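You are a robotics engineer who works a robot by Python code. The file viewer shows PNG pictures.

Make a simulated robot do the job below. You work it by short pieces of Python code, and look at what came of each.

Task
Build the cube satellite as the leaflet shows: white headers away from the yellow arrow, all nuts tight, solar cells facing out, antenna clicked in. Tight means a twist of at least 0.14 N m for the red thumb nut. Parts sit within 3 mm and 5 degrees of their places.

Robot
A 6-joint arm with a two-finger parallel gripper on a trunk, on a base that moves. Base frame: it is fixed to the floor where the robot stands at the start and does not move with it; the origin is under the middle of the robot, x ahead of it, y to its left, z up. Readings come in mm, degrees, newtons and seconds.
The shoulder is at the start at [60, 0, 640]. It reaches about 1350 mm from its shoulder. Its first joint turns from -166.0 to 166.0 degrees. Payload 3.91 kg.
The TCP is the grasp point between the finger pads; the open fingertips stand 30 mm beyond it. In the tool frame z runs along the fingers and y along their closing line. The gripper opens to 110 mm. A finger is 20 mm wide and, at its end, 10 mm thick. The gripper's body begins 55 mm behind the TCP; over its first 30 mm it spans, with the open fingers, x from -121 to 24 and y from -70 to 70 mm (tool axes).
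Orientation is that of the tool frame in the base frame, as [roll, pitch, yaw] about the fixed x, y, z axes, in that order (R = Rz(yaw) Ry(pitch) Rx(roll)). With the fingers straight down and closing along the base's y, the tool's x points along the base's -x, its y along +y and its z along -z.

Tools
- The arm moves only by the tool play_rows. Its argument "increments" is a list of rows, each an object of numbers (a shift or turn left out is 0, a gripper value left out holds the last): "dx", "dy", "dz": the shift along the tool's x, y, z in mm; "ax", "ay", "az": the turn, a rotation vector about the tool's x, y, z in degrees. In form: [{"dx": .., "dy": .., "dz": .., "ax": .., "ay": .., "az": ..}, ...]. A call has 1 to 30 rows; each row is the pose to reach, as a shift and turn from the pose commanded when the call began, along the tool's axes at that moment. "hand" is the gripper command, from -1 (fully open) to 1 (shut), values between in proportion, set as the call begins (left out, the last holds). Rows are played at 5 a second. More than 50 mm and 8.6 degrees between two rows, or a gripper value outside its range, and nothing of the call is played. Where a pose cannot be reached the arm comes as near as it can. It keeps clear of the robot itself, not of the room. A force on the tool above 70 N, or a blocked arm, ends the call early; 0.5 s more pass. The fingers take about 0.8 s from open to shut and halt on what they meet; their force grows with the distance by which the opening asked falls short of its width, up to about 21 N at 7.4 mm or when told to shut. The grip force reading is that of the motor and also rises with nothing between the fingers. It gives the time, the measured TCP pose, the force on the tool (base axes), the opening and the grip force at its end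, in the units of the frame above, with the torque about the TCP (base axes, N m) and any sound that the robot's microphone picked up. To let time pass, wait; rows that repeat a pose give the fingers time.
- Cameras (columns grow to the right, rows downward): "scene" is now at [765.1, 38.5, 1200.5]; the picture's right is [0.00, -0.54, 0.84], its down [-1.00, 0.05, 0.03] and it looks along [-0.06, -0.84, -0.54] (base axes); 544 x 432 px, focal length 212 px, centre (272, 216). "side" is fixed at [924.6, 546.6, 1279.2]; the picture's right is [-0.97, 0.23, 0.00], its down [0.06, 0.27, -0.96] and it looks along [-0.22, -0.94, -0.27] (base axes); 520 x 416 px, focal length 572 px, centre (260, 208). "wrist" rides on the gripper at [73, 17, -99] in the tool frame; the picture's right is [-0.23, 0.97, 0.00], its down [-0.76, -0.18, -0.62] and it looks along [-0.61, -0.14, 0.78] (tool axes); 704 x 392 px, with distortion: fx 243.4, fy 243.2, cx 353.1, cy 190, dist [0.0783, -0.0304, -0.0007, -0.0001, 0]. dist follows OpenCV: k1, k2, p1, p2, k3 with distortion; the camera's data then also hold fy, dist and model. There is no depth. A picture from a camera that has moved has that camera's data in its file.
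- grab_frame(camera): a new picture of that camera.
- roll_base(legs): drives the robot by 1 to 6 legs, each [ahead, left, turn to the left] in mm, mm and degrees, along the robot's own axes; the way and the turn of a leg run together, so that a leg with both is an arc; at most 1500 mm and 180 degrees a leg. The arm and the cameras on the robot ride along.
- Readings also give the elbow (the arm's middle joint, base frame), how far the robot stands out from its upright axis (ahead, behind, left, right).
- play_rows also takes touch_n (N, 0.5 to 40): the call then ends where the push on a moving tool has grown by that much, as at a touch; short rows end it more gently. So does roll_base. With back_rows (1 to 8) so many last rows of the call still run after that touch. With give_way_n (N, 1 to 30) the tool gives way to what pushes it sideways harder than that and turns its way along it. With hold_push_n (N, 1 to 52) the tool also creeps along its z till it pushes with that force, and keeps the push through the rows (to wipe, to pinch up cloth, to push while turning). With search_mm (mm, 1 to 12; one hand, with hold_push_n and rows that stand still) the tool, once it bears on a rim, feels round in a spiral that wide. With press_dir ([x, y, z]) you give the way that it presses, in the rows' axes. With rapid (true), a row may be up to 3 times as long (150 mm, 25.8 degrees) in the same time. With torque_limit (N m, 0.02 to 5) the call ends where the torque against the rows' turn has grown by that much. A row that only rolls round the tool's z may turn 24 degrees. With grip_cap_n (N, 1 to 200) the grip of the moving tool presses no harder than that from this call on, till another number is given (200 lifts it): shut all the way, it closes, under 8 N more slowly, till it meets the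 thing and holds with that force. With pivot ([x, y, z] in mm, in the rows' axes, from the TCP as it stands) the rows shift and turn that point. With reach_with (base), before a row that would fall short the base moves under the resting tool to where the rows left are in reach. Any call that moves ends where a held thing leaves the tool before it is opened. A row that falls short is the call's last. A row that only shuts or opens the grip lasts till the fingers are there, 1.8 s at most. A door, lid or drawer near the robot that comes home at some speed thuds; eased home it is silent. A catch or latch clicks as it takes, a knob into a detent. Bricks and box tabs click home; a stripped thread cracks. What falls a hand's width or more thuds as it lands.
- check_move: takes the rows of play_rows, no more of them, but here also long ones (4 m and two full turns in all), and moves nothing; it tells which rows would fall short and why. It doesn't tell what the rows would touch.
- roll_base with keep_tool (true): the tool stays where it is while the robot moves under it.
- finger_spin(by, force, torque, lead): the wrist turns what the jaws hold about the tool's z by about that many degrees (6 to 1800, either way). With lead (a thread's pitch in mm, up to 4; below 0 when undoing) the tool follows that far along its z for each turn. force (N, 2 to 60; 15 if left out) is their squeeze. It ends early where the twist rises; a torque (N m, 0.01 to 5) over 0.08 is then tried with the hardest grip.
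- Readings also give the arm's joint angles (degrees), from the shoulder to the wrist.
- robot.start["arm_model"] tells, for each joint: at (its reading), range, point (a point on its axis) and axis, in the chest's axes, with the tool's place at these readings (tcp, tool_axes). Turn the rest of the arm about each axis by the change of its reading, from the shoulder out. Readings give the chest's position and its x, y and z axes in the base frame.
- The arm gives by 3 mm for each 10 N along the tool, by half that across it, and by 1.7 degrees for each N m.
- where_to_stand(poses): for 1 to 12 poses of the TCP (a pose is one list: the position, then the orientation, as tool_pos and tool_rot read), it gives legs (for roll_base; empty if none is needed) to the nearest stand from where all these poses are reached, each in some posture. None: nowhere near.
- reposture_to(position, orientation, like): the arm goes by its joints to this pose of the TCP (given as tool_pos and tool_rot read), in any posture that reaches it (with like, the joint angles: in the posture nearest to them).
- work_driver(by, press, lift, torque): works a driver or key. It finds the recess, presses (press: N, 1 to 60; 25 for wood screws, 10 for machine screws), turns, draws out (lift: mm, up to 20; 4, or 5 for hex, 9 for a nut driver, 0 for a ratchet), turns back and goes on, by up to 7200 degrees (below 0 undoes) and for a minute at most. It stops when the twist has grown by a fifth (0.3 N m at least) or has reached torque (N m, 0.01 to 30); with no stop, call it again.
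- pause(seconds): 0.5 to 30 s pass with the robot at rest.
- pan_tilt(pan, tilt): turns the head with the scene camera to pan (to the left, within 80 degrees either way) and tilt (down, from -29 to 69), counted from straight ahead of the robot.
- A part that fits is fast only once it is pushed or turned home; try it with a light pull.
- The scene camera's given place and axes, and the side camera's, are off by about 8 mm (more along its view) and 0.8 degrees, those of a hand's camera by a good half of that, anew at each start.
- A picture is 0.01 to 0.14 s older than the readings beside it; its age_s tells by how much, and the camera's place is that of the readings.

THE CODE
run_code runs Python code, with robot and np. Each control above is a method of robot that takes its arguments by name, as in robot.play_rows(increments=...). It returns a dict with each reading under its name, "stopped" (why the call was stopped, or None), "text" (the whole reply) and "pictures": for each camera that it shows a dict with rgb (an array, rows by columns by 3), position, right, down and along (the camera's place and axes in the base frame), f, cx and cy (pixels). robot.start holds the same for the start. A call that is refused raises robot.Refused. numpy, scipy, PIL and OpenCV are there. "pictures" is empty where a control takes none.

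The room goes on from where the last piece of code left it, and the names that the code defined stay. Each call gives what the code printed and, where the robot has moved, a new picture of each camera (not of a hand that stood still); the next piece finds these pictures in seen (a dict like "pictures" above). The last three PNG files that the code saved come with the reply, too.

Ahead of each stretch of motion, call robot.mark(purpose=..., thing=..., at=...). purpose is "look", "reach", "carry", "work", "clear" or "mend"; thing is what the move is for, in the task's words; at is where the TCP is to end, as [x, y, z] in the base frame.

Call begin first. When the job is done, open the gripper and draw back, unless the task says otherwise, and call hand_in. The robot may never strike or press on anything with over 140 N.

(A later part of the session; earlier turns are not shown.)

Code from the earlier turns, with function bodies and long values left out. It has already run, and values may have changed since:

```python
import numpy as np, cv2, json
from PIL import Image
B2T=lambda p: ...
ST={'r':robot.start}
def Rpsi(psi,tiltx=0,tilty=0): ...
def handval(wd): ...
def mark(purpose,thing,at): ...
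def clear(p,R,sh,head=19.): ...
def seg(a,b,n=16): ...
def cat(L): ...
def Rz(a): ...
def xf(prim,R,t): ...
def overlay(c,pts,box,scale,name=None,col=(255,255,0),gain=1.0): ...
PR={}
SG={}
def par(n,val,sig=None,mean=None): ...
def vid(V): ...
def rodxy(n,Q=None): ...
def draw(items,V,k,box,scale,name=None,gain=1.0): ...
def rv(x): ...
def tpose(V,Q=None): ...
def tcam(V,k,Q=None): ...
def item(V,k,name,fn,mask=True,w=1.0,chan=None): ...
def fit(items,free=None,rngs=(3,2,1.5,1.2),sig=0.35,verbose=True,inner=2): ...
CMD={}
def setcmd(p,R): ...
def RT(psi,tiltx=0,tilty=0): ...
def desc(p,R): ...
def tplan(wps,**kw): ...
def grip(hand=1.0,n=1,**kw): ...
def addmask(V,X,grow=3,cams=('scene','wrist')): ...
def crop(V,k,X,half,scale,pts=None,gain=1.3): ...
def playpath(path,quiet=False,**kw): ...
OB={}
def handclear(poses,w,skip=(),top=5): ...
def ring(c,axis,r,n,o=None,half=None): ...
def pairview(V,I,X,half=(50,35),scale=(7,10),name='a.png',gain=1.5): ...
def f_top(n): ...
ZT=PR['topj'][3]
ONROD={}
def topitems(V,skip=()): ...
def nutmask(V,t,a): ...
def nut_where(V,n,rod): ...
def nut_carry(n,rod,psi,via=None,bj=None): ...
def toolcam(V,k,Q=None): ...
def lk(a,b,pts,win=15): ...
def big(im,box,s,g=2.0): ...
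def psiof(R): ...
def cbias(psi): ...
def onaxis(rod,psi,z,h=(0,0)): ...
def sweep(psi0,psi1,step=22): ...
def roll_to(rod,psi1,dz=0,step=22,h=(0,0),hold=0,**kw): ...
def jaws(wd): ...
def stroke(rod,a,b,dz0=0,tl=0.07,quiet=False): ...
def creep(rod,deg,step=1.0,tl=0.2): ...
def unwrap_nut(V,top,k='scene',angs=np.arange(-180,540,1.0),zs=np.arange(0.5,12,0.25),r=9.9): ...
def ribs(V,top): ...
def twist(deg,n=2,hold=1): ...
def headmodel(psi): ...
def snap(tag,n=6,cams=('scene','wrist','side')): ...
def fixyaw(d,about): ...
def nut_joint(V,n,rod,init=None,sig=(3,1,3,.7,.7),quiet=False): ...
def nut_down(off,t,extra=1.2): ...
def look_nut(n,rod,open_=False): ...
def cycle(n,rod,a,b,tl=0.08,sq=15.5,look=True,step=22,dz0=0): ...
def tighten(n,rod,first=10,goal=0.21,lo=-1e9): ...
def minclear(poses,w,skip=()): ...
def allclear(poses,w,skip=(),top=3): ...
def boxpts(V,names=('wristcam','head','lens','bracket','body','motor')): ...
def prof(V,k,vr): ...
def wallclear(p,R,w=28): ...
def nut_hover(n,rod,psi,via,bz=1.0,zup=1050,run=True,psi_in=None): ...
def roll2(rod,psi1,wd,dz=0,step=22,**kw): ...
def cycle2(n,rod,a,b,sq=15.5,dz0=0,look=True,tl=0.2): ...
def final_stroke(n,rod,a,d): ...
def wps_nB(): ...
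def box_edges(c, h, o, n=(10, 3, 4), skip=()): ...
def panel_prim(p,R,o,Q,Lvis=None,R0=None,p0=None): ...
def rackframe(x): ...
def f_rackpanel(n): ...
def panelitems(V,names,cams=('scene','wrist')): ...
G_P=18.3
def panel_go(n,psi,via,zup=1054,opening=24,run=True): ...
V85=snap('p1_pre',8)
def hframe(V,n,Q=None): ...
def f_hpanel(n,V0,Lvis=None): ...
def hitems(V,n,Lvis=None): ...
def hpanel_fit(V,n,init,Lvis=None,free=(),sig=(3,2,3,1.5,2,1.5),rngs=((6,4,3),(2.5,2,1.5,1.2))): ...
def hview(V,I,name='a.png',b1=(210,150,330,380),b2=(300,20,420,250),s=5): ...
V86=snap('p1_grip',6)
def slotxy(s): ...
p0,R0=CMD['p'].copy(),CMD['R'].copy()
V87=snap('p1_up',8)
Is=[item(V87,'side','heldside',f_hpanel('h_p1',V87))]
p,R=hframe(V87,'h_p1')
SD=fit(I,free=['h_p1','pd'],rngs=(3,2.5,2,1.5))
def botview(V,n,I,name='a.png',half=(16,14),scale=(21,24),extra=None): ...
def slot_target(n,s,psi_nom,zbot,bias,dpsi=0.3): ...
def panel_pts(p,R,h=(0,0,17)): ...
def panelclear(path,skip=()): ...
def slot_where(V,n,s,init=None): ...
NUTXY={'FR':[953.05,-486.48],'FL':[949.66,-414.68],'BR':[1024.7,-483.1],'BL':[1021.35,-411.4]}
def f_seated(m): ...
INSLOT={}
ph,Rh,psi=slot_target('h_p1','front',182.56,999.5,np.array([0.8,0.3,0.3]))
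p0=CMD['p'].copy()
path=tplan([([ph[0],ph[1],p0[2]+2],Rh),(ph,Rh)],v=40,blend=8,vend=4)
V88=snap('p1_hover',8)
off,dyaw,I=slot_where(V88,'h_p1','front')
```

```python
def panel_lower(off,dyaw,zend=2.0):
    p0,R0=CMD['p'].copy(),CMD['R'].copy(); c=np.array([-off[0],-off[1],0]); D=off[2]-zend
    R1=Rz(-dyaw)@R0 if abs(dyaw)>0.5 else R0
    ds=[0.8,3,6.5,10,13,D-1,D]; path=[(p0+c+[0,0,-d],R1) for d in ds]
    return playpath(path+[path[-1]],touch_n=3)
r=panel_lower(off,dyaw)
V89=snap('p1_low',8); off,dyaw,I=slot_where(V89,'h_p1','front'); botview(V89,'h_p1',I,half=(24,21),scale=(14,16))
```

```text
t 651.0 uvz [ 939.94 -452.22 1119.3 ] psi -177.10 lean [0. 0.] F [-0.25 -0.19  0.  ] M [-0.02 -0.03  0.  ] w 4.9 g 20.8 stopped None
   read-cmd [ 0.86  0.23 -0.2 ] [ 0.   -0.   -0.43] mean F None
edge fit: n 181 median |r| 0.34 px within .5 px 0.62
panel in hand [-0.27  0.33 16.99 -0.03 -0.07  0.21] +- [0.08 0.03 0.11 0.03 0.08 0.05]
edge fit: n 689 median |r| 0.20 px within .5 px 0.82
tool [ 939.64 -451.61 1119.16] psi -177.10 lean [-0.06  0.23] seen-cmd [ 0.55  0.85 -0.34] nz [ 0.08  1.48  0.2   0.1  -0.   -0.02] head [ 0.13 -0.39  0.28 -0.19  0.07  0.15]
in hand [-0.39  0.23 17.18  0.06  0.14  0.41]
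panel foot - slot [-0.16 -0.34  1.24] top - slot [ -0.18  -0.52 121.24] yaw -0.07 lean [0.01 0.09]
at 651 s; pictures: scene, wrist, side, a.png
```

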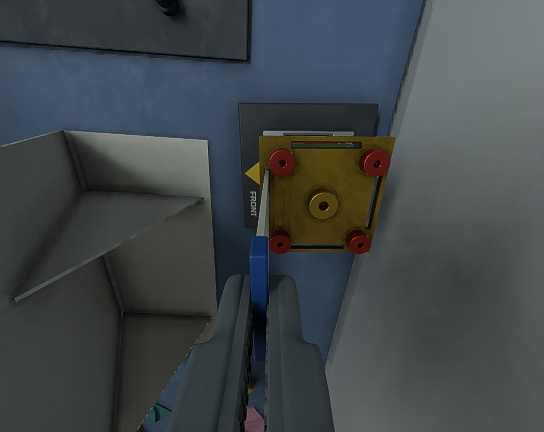

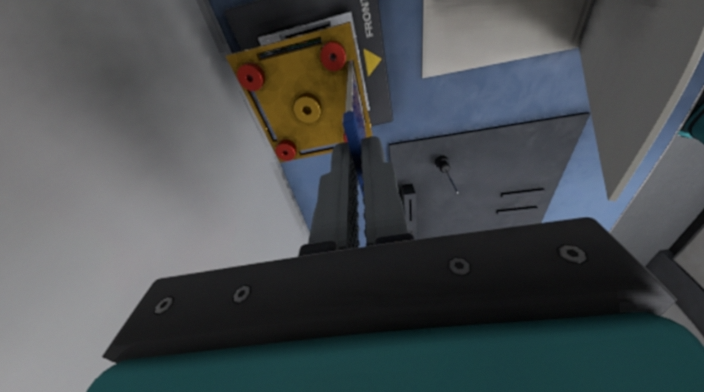

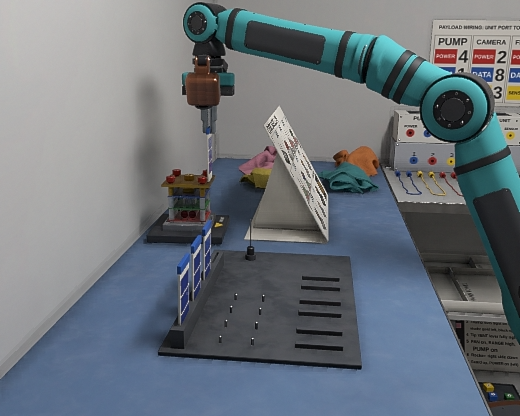

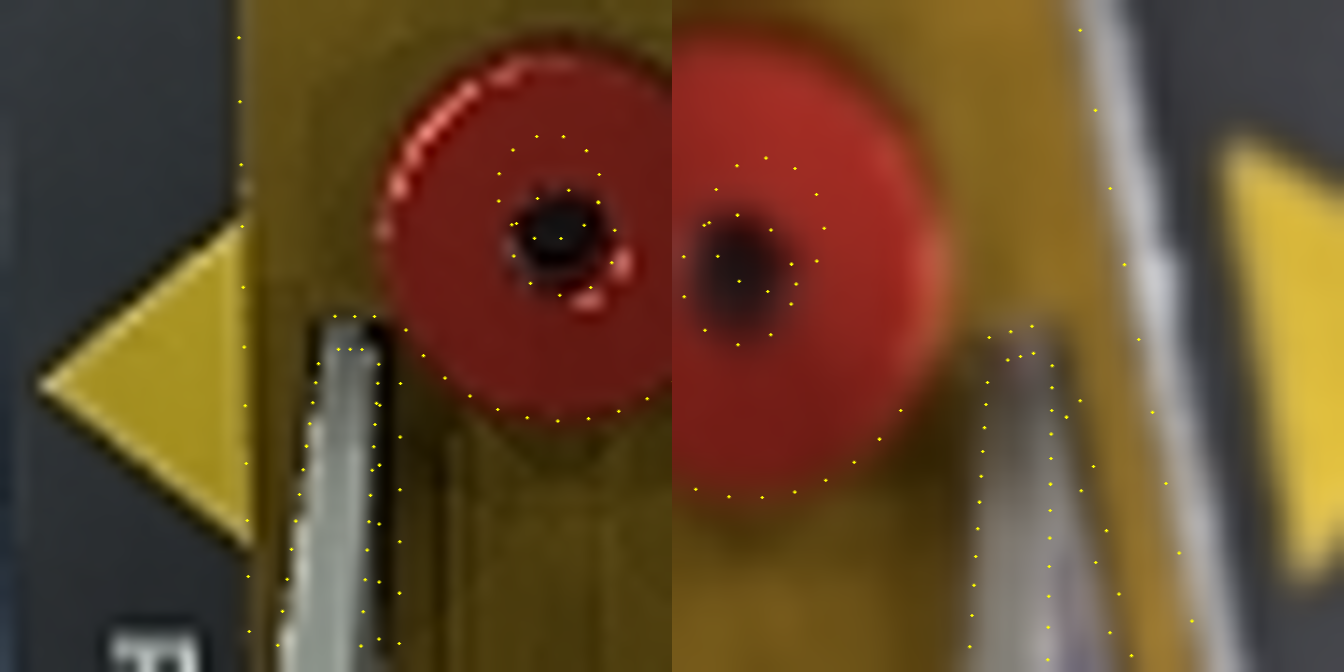

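```python
def panel_insert(off,c=(0,0),end=108.6,tn=5):
    p0,R0=CMD['p'].copy(),CMD['R'].copy(); c=np.array([c[0],c[1],0]); D=off[2]
    ds=[D-0.5,D+1.2,D+4]+list(D+np.arange(8,90,5.0))+list(D+np.array([92,95.5,98.5,101,103.5,105.5,107.2,end]))
    ds=[d for d in ds if d<=D+end]
    path=[(p0+c+[0,0,-d],R0) for d in ds]
    return playpath(path+[path[-1]]*(len(path)<30),touch_n=tn)
r=panel_insert(off,c=(0.3,0.1)); print(r['text'][-300:])
V90=snap('p1_in',8)
Image.fromarray(np.hstack([crop(V90,'side',np.array([*slotxy('front'),940]),60,7,None,1.1)])).save('b.png')
def seat_where(V,n,s):
    par(n,PR[n],[3,2,3,1.5,2,1.5]); I=hitems(V,n,Lvis=13.5); fit(I,free=[n],rngs=(4,3,2),verbose=False)
    for m in ONROD: nutmask(V,np.array([*rodxy(m),ONROD[m]]),np.array([0,0,-1.]))
    p,R=hframe(V,n); addmask(V,np.array([p+R@[x,y,z] for x in(-27,27) for y in(-3,3) for z in(0,max(12,min(120,p[2]-ZT)))]),2)
    for m in INSLOT:
        c=slotxy(m); Rk=Rz(PR['topj'][2]+{'back':0,'left':90,'front':180,'right':270}[m]); addmask(V,np.array([[*c,ZT]+Rk@[x,y,z] for x in(-3.5,3.5) for y in(-28,28) for z in(0,INSLOT[m]-ZT)]),2)
    J=[item(V,k,'topj',f_top('topj')) for k in ['scene','wrist']]+[item(V,k,'held_nut'+m,f_seated(m)) for k in ['scene','wrist'] for m in ONROD]
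    fr=['nz_'+vid(V),'head_v'+vid(V)]; fit(J,free=fr[:1],rngs=(6,4,3,2),verbose=False); fit(I+J,free=fr+[n],rngs=(2,1.5,1.2))
    p,R=hframe(V,n); pt,Rt_=tpose(V); print('tool',desc(pt,Rt_),'seen-cmd',pt-CMD['p'],'in hand',PR[n]); print('bar top - slot',p-[*slotxy(s),ZT],'yaw %.2f'%((psiof(R)-PR['topj'][2]+45)%90-45))
    return p,I+J
pt,I=seat_where(V90,'h_p1','front'); pairview(V90,I,pt,half=(110,70),scale=(4,6)) if False else hview(V90,I,b1=(190,170,340,400),b2=(280,40,430,270),s=4)
```

```text
t 657.4 uvz [ 939.02 -452.33 1011.  ] psi -177.10 lean [ 0.1  -0.09] F [ 0.51 -0.56  0.1 ] M [-0.07  0.01 -0.01] w 4.9 g 21.3 stopped stopped in row 29: the force on the tool changed by as much as was asked; the commanded pose now lies on the row's line, as far along as the tool got
   read-cmd [-0.36  0.03  0.02] [-0.09 -0.11 -0.43] mean F None
est position: [132.3, -242.2, 639.3]
chest axes: [[1.0, 0.0008, -0.0037], [-0.0008, 1.0, 0.0023], [0.0038, -0.0023, 1.0]]
head pan, tilt: [-0.1, 23.9]
stopped in row 29: the force on the tool changed by as much as was asked; the commanded pose now lies on the row's line, as far along as the tool got
edge fit: n 583 median |r| 0.18 px within .5 px 0.82
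tool [ 939.59 -451.02 1011.55] psi -177.14 lean [ 0.14 -0.03] seen-cmd [0.21 1.33 0.57] in hand [-0.11  0.07 16.52 -1.89 -0.84 -0.15]
bar top - slot [ 0.   -0.28 14.29] yaw 0.47
at 657 s; pictures: scene, wrist, side, b.png, a.png
```

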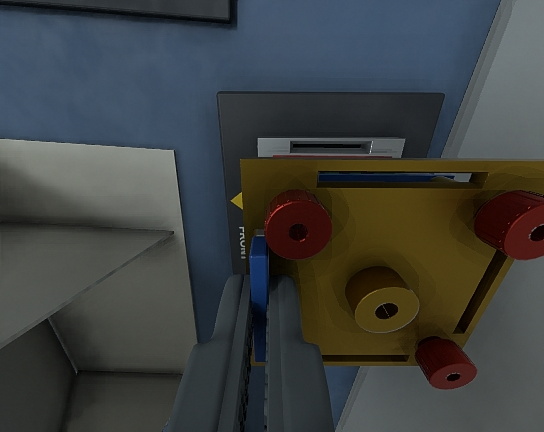

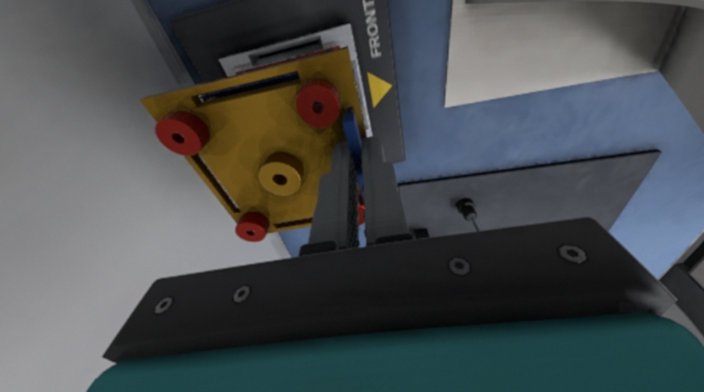

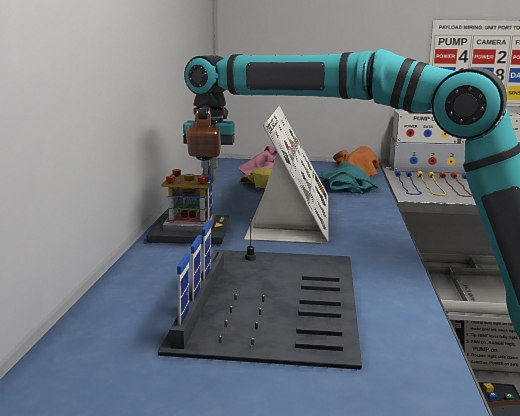

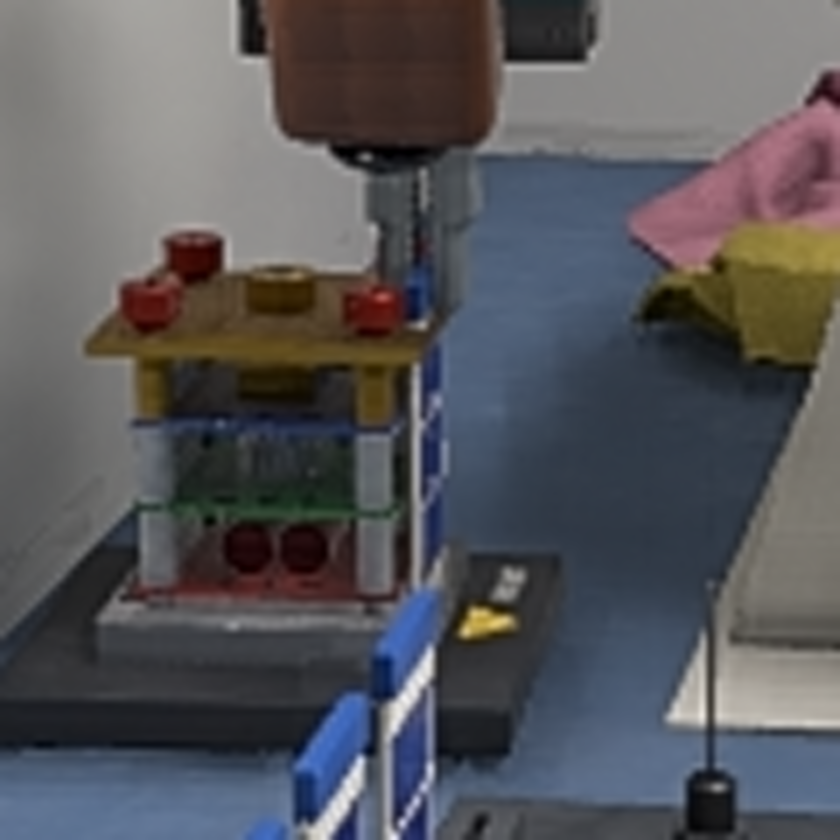

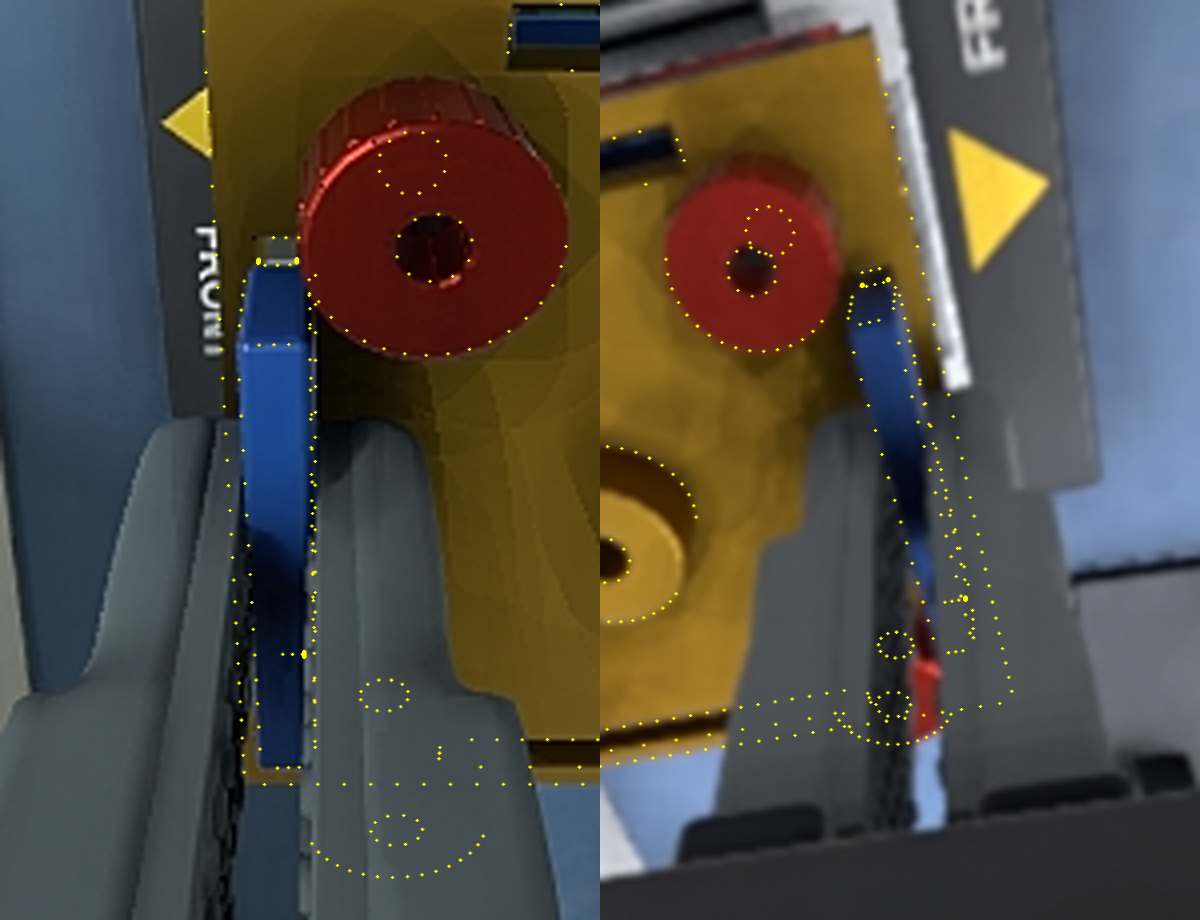

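```python
p0,R0=CMD['p'].copy(),CMD['R'].copy(); mark('work','solar panel',p0)
r=playpath([(p0-[0,0,d],R0) for d in (1.2,2.4,3.3,3.8,3.8)]); print(r['text'][-120:])
V91=snap('p1_press',8); pt,I=seat_where(V91,'h_p1','front')
```

```text
t 658.6 uvz [ 938.96 -452.45 1011.  ] psi -177.10 lean [0.2  0.01] F [ 0.13 -0.38  9.  ] M [-0.05  0.05 -0.01] w 4.9 g 21.1 stopped None
   read-cmd [-0.42 -0.1   3.82] [ 0.01 -0.2  -0.43] mean F None
639.4]
chest axes: [[1.0, 0.0009, -0.0033], [-0.0009, 1.0, 0.0019], [0.0033, -0.0019, 1.0]]
head pan, tilt: [-0.1, 23.9]
edge fit: n 551 median |r| 0.14 px within .5 px 0.88
tool [ 939.39 -451.23 1011.59] psi -177.14 lean [0.22 0.05] seen-cmd [0.01 1.12 4.4 ] in hand [-1.71 -0.14 15.11 -3.49 -2.1   0.29]
bar top - slot [-0.04  1.14 15.74] yaw 0.08
at 659 s; pictures: scene, wrist, side
```

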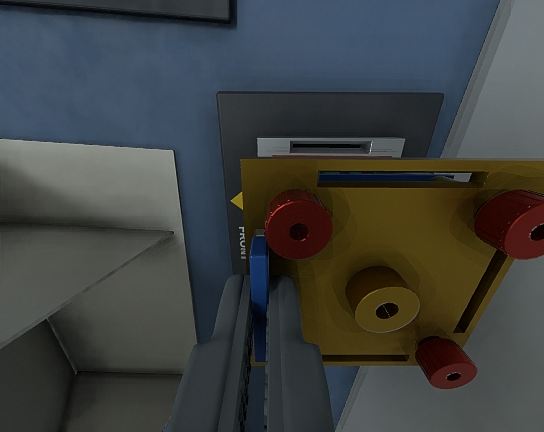

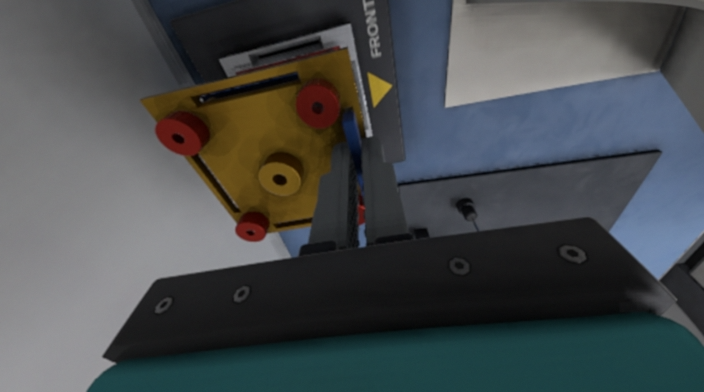

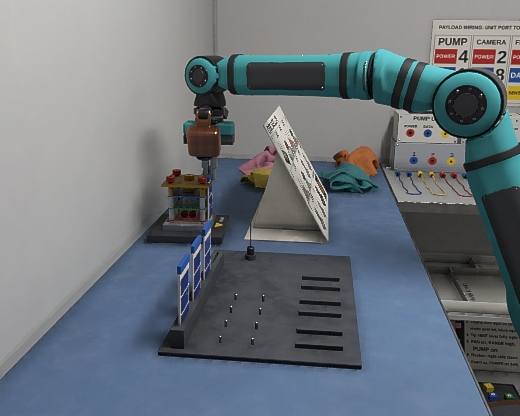

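```python
INSLOT['front']=994.6
def slotOB(s):
    c=slotxy(s); Rk=Rz(PR['topj'][2]+{'back':0,'left':90,'front':180,'right':270}[s]); OB['in_'+s]=np.array([[*c,0]+Rk@[x,y,z] for x in(-3,3) for y in np.linspace(-27,27,10) for z in(984,994.6)])
slotOB('front')
def f_bar(n):
    def f(Q,o,V):
        p,R=rackframe(Q[n]); W,tb=27,2.85
        return xf(cat([seg([-25,tb,0.3],[25,tb,0.3],16),seg([-25,-tb,0.3],[25,-tb,0.3],16),seg([W,-1.8,0.3],[W,1.8,0.3],4),seg([-W,-1.8,0.3],[-W,1.8,0.3],4)]),R,p)
    return f
for n in ['p1','p2','p3']: SG[n][1][:]=[3,3,0.4,0.1,0.1,1]; SG[n][0][2]=980.4
I=[item(V85,'scene','p3',f_bar('p3'))]+[item(V87,'scene',n,f_bar(n)) for n in ('p3','p2')]
fit(I,free=['p3','p2'],rngs=(6,4,3,2)); print(PR['p3'],PR['p2'], 'p4 seen from V85',hframe(V85,'h_p1')[0])
Image.fromarray(np.hstack([draw(I,V85,'scene',(210,0,310,170),5,gain=1.3),draw(I,V87,'scene',(220,0,320,170),5,gain=1.3)])).save('a.png')
```

```text
edge fit: n 60 median |r| 0.55 px within .5 px 0.40
[ 880.74 -115.17  980.05   -0.01   -0.      0.82] [880.5 -28.8 980.1   0.    0.    0. ] p4 seen from V85 [ 880.62 -199.38  982.35]
at 659 s; pictures: a.png
```

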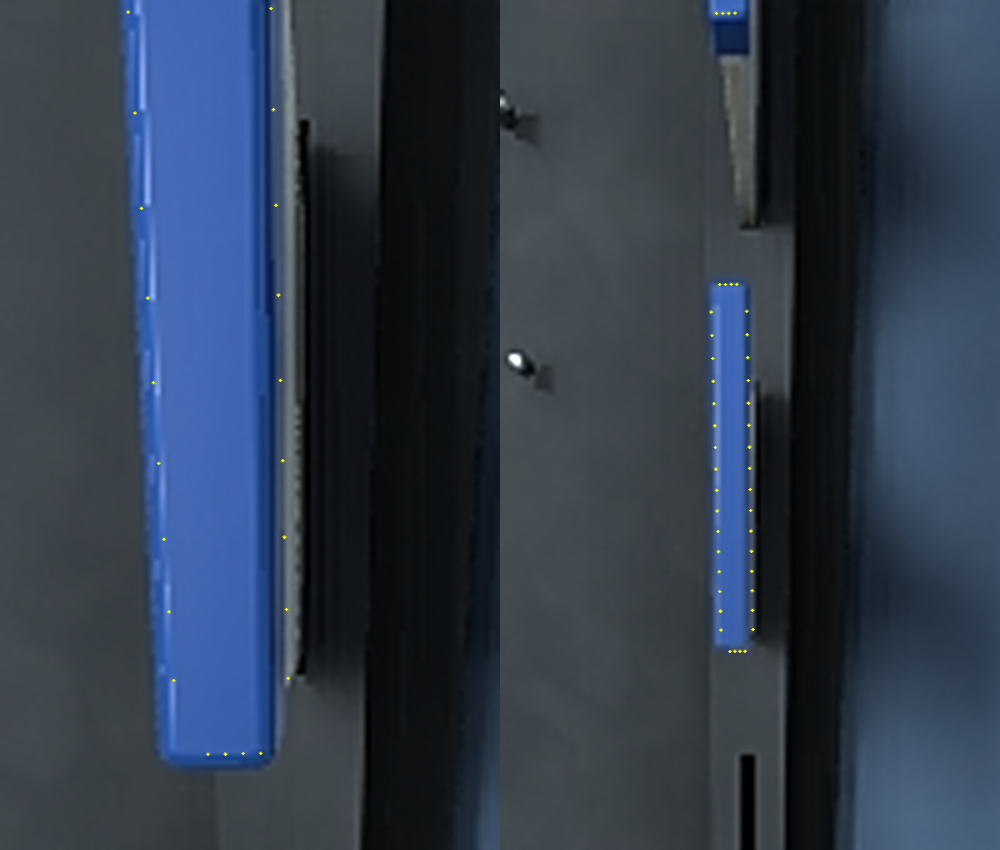

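```python
PR['p3'][:]=[880.0,-115.3,980.6,0,0,0]; PR['p2'][:]=[880.2,-29.5,980.6,0,0,0]; PR['p1'][:]=[880.4,56.0,980.6,0,0,0]; BP=np.array([0.3,0.2,0.5])
def let_go(thing,opening,unload=0):
    p0,R0=CMD['p'].copy()+[0,0,unload],CMD['R'].copy(); mark('clear',thing,p0+[0,0,40])
    return playpath([(p0,R0)],hand=handval(opening),quiet=True)
def panel_go(n,psi,via,zup=1054,run=True,skip=()):
    pg=PR[n][:3]+[0,0,G_P]; Rg=RT(psi); p0,R0=CMD['p'].copy(),CMD['R'].copy()
    wps=[([p0[0],p0[1],zup],R0)]+via+[(pg+[0,0,52]-BP,Rg),(pg-BP,Rg)]
    path=tplan(wps,v=40,blend=16,vend=4); print(len(path),handclear(path,24,skip=[n,'topj']+list(skip),top=6))
    if not run: return path
    mark('reach','solar panel',pg)
    return playpath(path+[path[-1]]*2)
let_go('solar panel',24,unload=3.5)
r=panel_go('p3',180.3,[],skip=['in_front'])
V92=snap('p2_pre',8); I=hpanel_fit(V92,'h_p2',[0,0.5,17.6,0.5,0,0.3],Lvis=88); hview(V92,I,s=4)
```

```text
18 nutFR/tip 14.9, nutFL/tip 17.1, nutFR/finger 20.4, nutFL/finger 22.0, rodFR/tip 22.7, rodFL/tip 24.2
t 663.7 uvz [ 881.43 -114.89  998.5 ] psi 179.80 lean [ 0.1 -0. ] F [-0.85 -0.29  0.6 ] M [ 0.03  0.02 -0.01] w 24.0 g 0.1 stopped None
   read-cmd [1.73 0.61 0.1 ] [ 0.  -0.1 -0.5] mean F [-0.25 -0.07 -0.09]
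edge fit: n 235 median |r| 0.26 px within .5 px 0.75
panel in hand [ 0.43  0.52 18.05  0.84  0.05  0.46] +- [0.06 0.02 0.07 0.04 0.13 0.04]
at 664 s; pictures: scene, wrist, side, a.png
```

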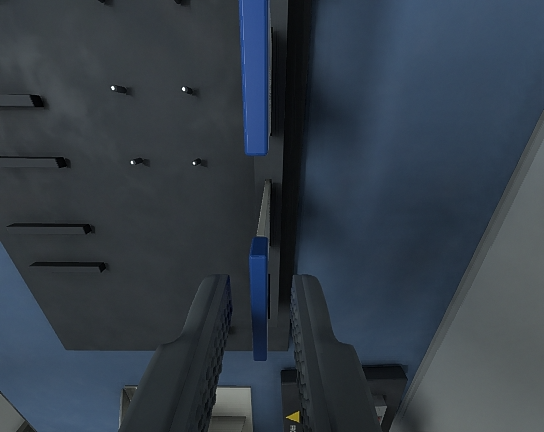

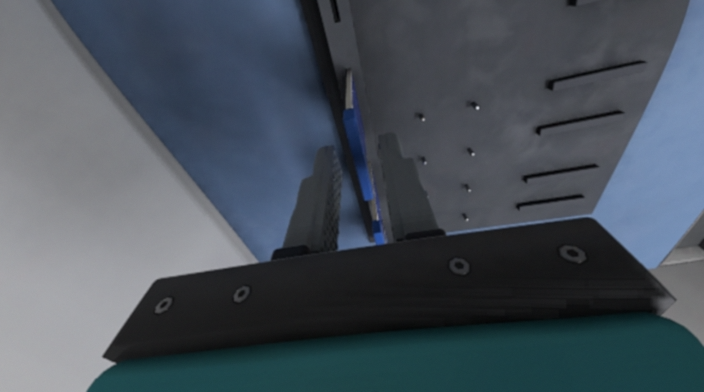

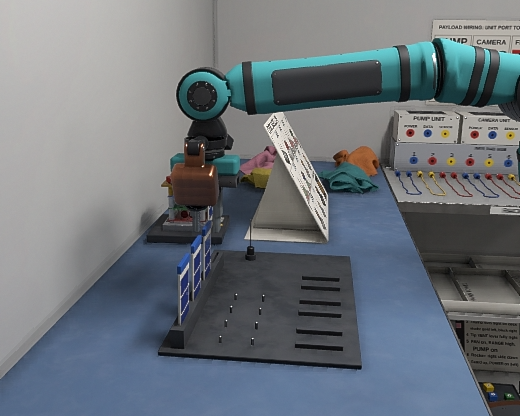

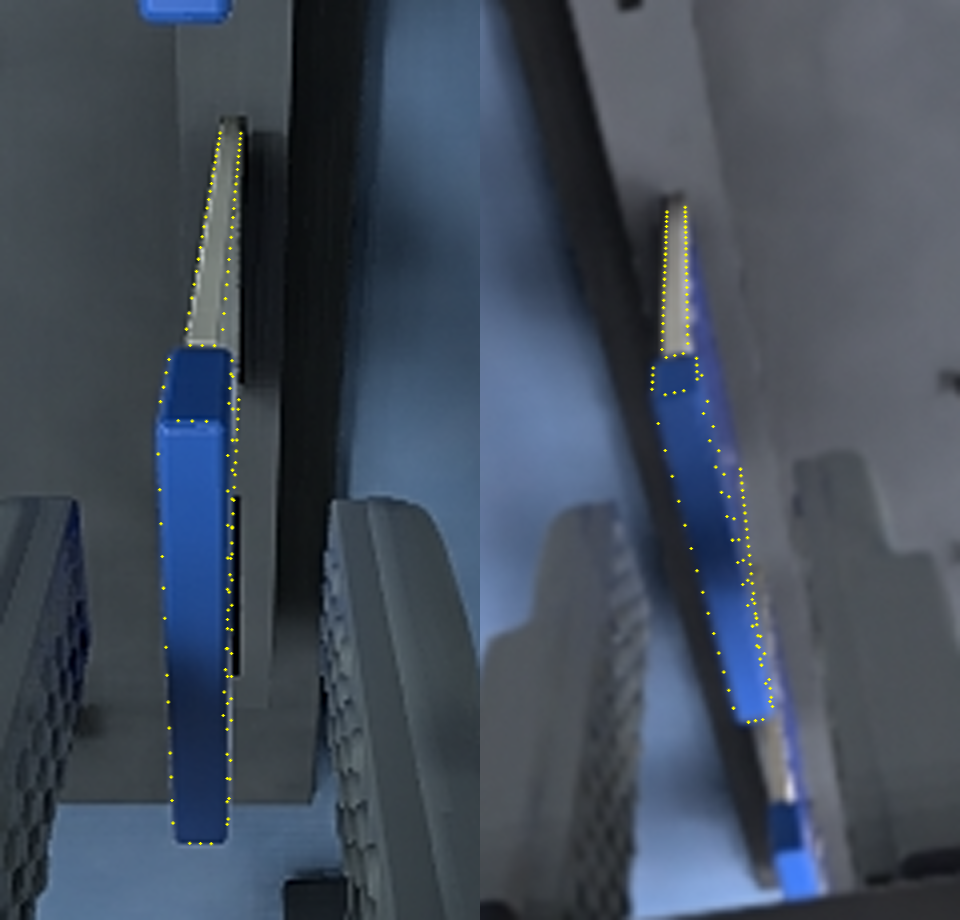

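```python
def panel_carry(n,s,psi_nom,via,bias,run=True):
    p0,R0=CMD['p'].copy(),CMD['R'].copy(); ph,Rh,psi=slot_target(n,s,psi_nom,1000.0,np.array(bias)); zt=1151
    lift=[(p0+[0,0,d],R0) for d in (3,9,19,36)]
    keep=(CMD['p'].copy(),CMD['R'].copy()); setcmd(*lift[-1])
    path=tplan([([p0[0],p0[1],zt],R0)]+via+[([ph[0],ph[1],zt],Rh),(ph,Rh)],v=38,blend=9,vend=4); setcmd(*keep)
    if np.linalg.norm(path[0][0]-lift[-1][0])<12: path=path[1:]
    path=lift+path
    print(len(path),handclear(path,6,top=4),'| panel',panelclear(path[8:],skip=['rack']),clear(ph,Rpsi(psi),B2T(ST['r']['chest position'])))
    if not run: return path
    mark('carry','solar panel',[*slotxy(s),1011.5])
    return playpath(path+[path[-1]]*2)
r=grip(1.0); OB.pop('p3')
V93=snap('p2_grip',6); I=hpanel_fit(V93,'h_p2',[0.4,0.2,18,0.3,0,0.3],Lvis=88); PR['h_p2'][3:5]=[0.05,0]; PR['h_p2'][5]=0.35
via=[([915,-240,1152],RT(90)),([952,-370,1152],RT(0))]
path=panel_carry('h_p2','right',-87.44,via,[0.5,0.8,0.2],run=False)
print(np.round([[*p,psiof(R),wallclear(p,R)[0]] for p,R in path[:14]+path[14::3]+path[-3:]]))
```

```text
t 664.3 uvz [ 881.68 -115.02  998.4 ] psi 179.80 lean [0.1 0.1] F [ 1.11 -0.15  1.2 ] M [ 0.   -0.04  0.  ] w 5.1 g 20.7 stopped None
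   read-cmd [ 1.98  0.48 -0.  ] [ 0.1 -0.1 -0.5] mean F [-0.03  0.16  0.17]
edge fit: n 135 median |r| 0.29 px within .5 px 0.79
panel in hand [ 1.46  0.46 19.05  0.16  1.42  0.67] +- [0.13 0.04 0.16 0.05 0.17 0.06]
46 wall/wristcam 11.7, p2/tip 50.5, p2/finger 51.7, p2/lens 52.7 | panel nutFR 6.4, nutBR 7.7, rodFR 14.8, rodBR 16.9, nutFL 19.0 leaf  155 table  145 j4   41 j7  155 err 0.0
[[ 880. -115. 1001. -180.  162.]
 [ 880. -115. 1007. -180.  162.]
 [ 880. -115. 1017. -180.  162.]
 [ 880. -115. 1034. -180.  162.]
 [ 880. -115. 1064. -180.  162.]
 [ 880. -115. 1099. -180.  162.]
 [ 880. -115. 1136. -180.  162.]
 [ 882. -122. 1151.  175.  159.]
 [ 885. -133. 1151.  168.  154.]
 [ 888. -144. 1151.  160.  141.]
 [ 891. -155. 1151.  152.  125.]
 [ 894. -166. 1151.  144.  110.]
 [ 897. -177. 1151.  136.   97.]
 [ 900. -188. 1152.  128.   86.]
 [ 903. -199. 1152.  120.   77.]
 [ 913. -232. 1152.   96.   61.]
 [ 922. -266. 1152.   72.   54.]
 [ 932. -300. 1152.   48.   59.]
 [ 942. -334. 1152.   25.   82.]
 [ 952. -369. 1152.    1.   90.]
 [ 961. -404. 1152.  -23.   64.]
 [ 971. -438. 1151.  -47.   29.]
 [ 979. -469. 1151.  -68.   12.]
 [ 985. -490. 1151.  -82.    9.]
 [ 987. -496. 1141.  -87.    9.]
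 [ 987. -496. 1147.  -87.    9.]
 [ 987. -496. 1141.  -87.    9.]
 [ 987. -496. 1139.  -87.    9.]]
at 664 s; pictures: scene, wrist, side
```

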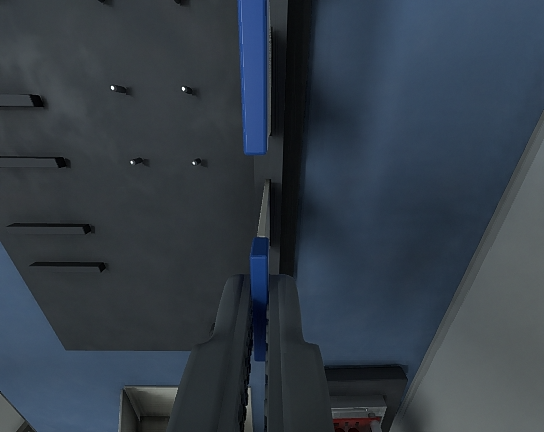

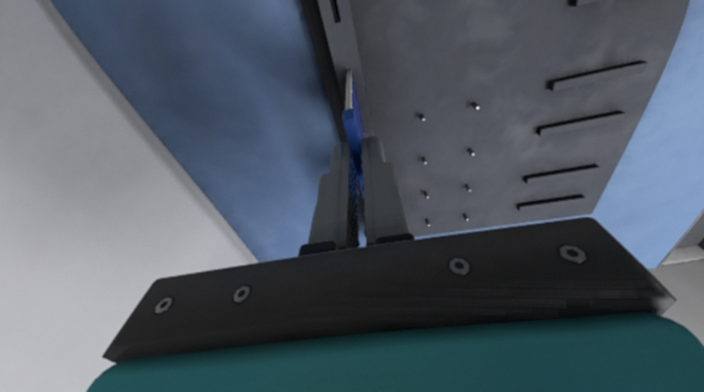

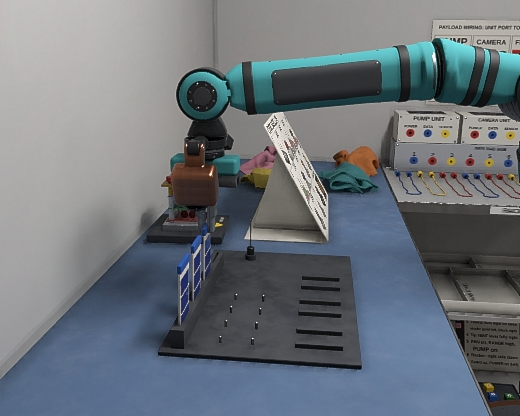

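```python
PR['h_p2'][:]=[0.43,0.3,18.05,0.05,0,0.35]
r=panel_carry('h_p2','right',-87.44,via,[0.5,0.8,0.2]); print(r['joint angles'])
V94=snap('p2_hover',8); off,dyaw,I=slot_where(V94,'h_p2','right'); botview(V94,'h_p2',I,half=(48,42),scale=(7,8)); hview(V94,I,'b.png',b1=(200,110,350,380),b2=(280,0,430,270),s=4)
```

```text
46 wall/wristcam 10.7, p2/tip 50.5, p2/finger 51.7, p2/lens 52.7 | panel nutFR 5.7, nutBR 6.6, rodFR 14.4, rodBR 15.6, nutFL 19.0 leaf  154 table  144 j4   41 j7  155 err 0.0
t 668.5 uvz [ 910.01 -220.33 1152.  ] psi 104.10 lean [-0.17 -0.15] F [ 0.23 -0.66  0.8 ] M [0.02 0.02 0.03] w 0.2 g 16.8 stopped stopped in row 19: the held thing left the tool; the commanded pose is now the measured one
   read-cmd [0.53 0.19 0.16] [-0.15  0.17 -0.02] mean F None
[22.0, 13.0, 0.0, 65.7, 0.0, 101.2, -17.1]
edge fit: n 41 median |r| 0.42 px within .5 px 0.56
panel in hand [-2.36 -1.04 19.93 -2.52  0.93  2.62] +- [1.29 0.2  2.08 0.15 0.57 0.48]
edge fit: n 450 median |r| 0.24 px within .5 px 0.82
tool [ 910.08 -220.86 1151.21] psi 104.21 lean [-0.04 -0.01] seen-cmd [ 0.6  -0.33 -0.63] nz [ 0.87  0.42  0.02  0.02 -0.06  0.06] head [ 0.16 -0.17  0.07  0.11 -0.07  0.05]
in hand [-2.16 -1.07 21.83 -2.46  0.73  2.2 ]
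panel foot - slot [-79.29 279.12  28.76] top - slot [-76.55 274.47 148.64] yaw 9.43 lean [-1.31  2.22]
at 669 s; pictures: scene, wrist, side, a.png, b.png
```

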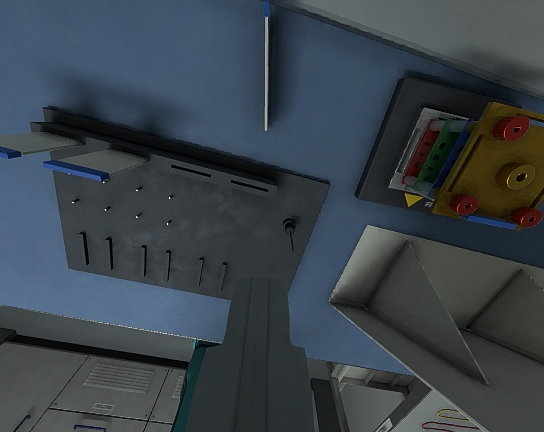

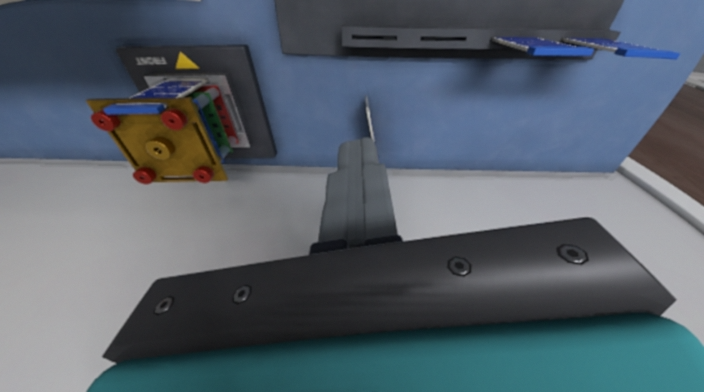

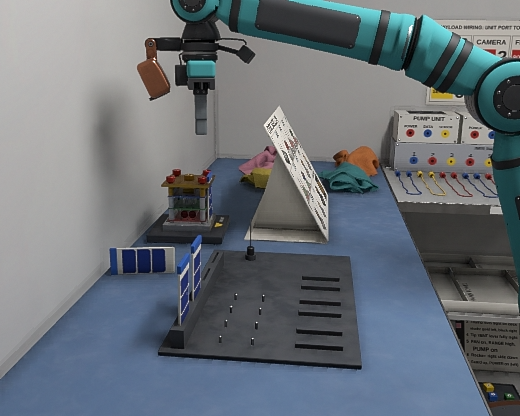

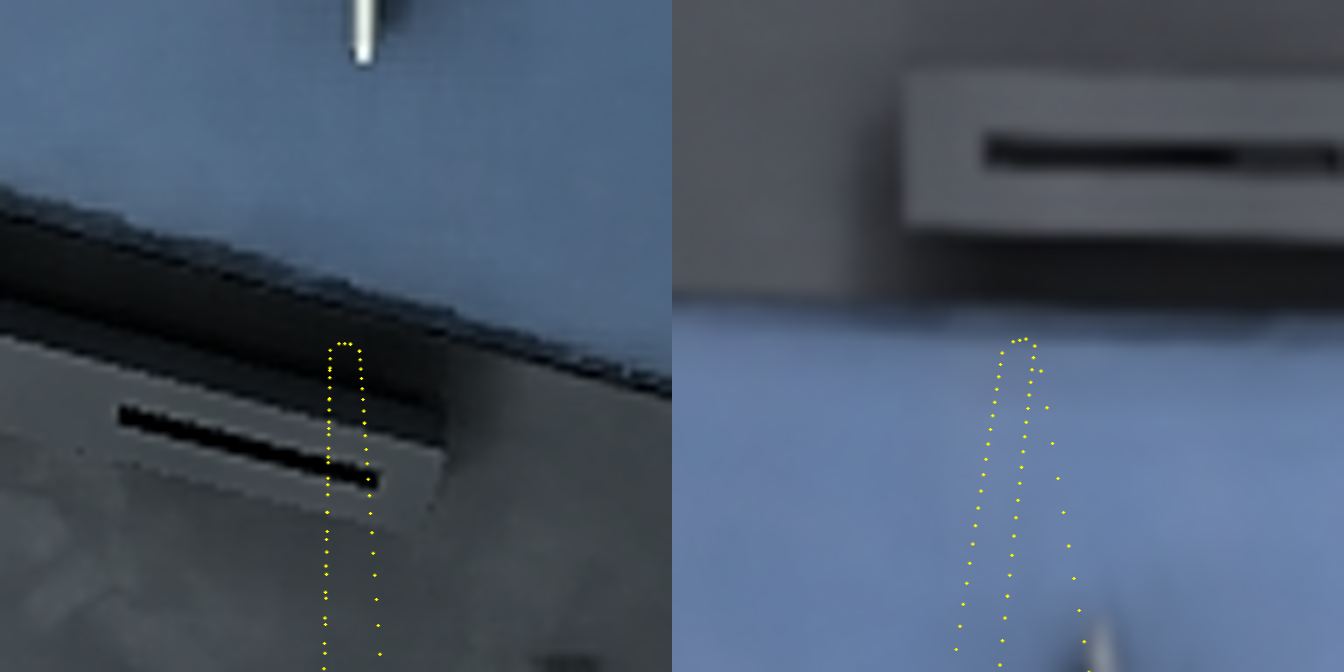

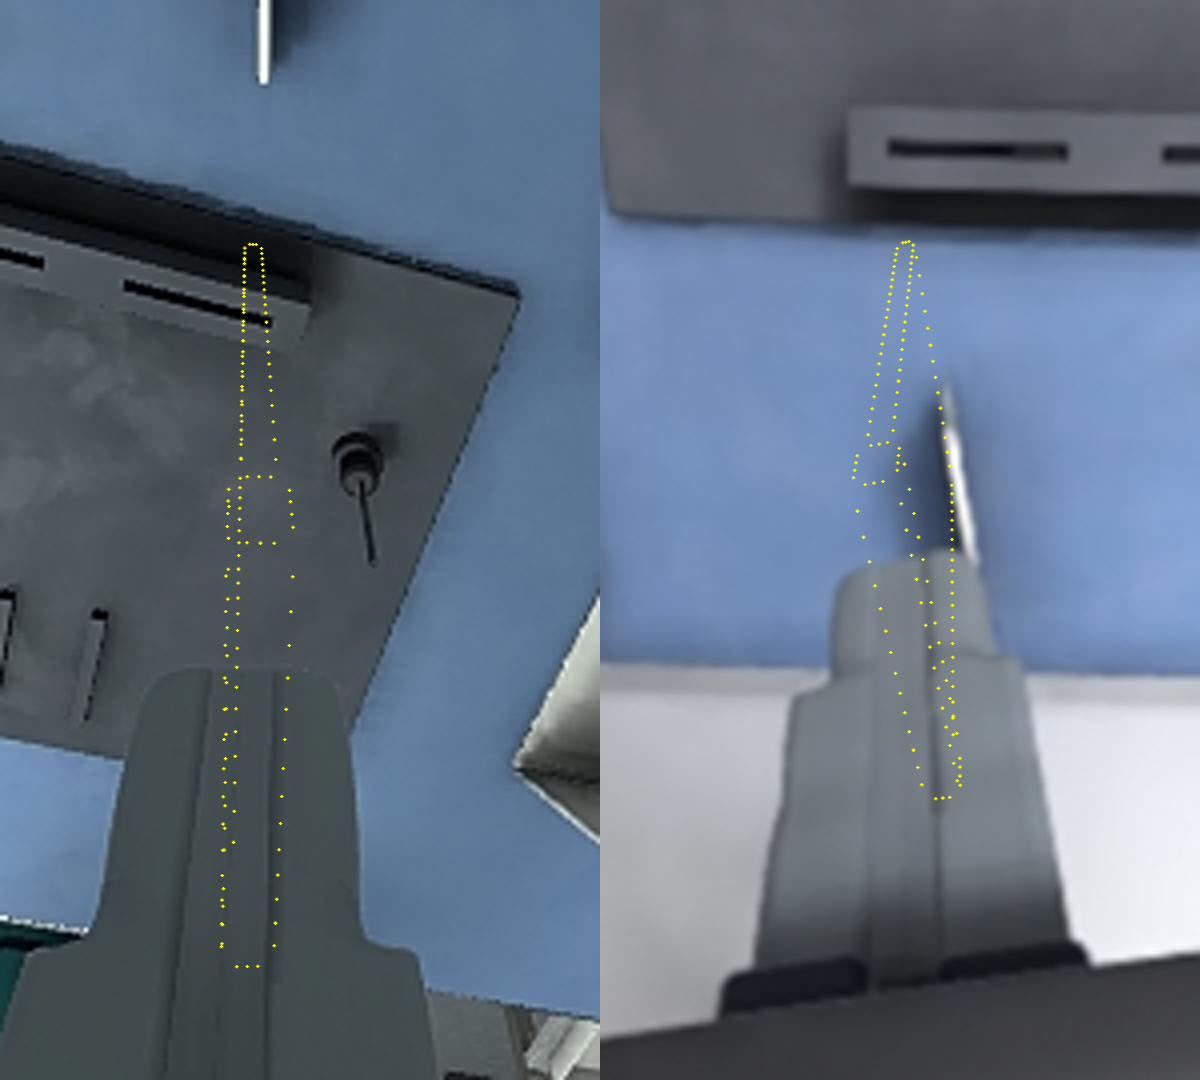

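```python
print(r['text'][-400:])
V95=snap('drop1',10)
for m in ONROD: nutmask(V95,np.array([*rodxy(m),ONROD[m]]),np.array([0,0,-1.]))
J=[item(V95,k,'topj',f_top('topj')) for k in ['scene','wrist']]+[item(V95,k,'held_nut'+m,f_seated(m)) for k in ['scene','wrist'] for m in ONROD]
fit(J,free=['nz_drop1'],rngs=(4,3,2,1.5)); print(PR['nz_drop1'],desc(*tpose(V95)))
ims=[overlay(tcam(V95,'scene'),[],(225,0,305,150),6,gain=1.3),overlay(tcam(V95,'side'),[],(95,225,195,300),12,gain=1.1)[:900]]
Image.fromarray(np.hstack(ims)).save('a.png')
Image.fromarray(overlay(tcam(V95,'scene'),[],(0,60,544,320),3,gain=1.4)).save('b.png')
```

```text
.6]
joints allow a turn about the tool's z of: [180.0, -150.0]
robot x, y, heading: [64.0, -238.5, -0.1]
stands out: [834.0, 305.0, 305.0, 325.0]
chest position: [130.8, -239.9, 639.0]
chest axes: [[1.0, 0.0008, -0.0038], [-0.0008, 1.0, 0.001], [0.0038, -0.001, 1.0]]
head pan, tilt: [-0.1, 23.9]
heard: thud
stopped in row 19: the held thing left the tool; the commanded pose is now the measured one
edge fit: n 492 median |r| 0.26 px within .5 px 0.77
[ 1.14  0.33 -0.61 -0.01 -0.08  0.04] [ 910.34 -220.95 1150.58] psi 104.19 lean [-0.01 -0.03]
at 669 s; pictures: a.png, b.png
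```

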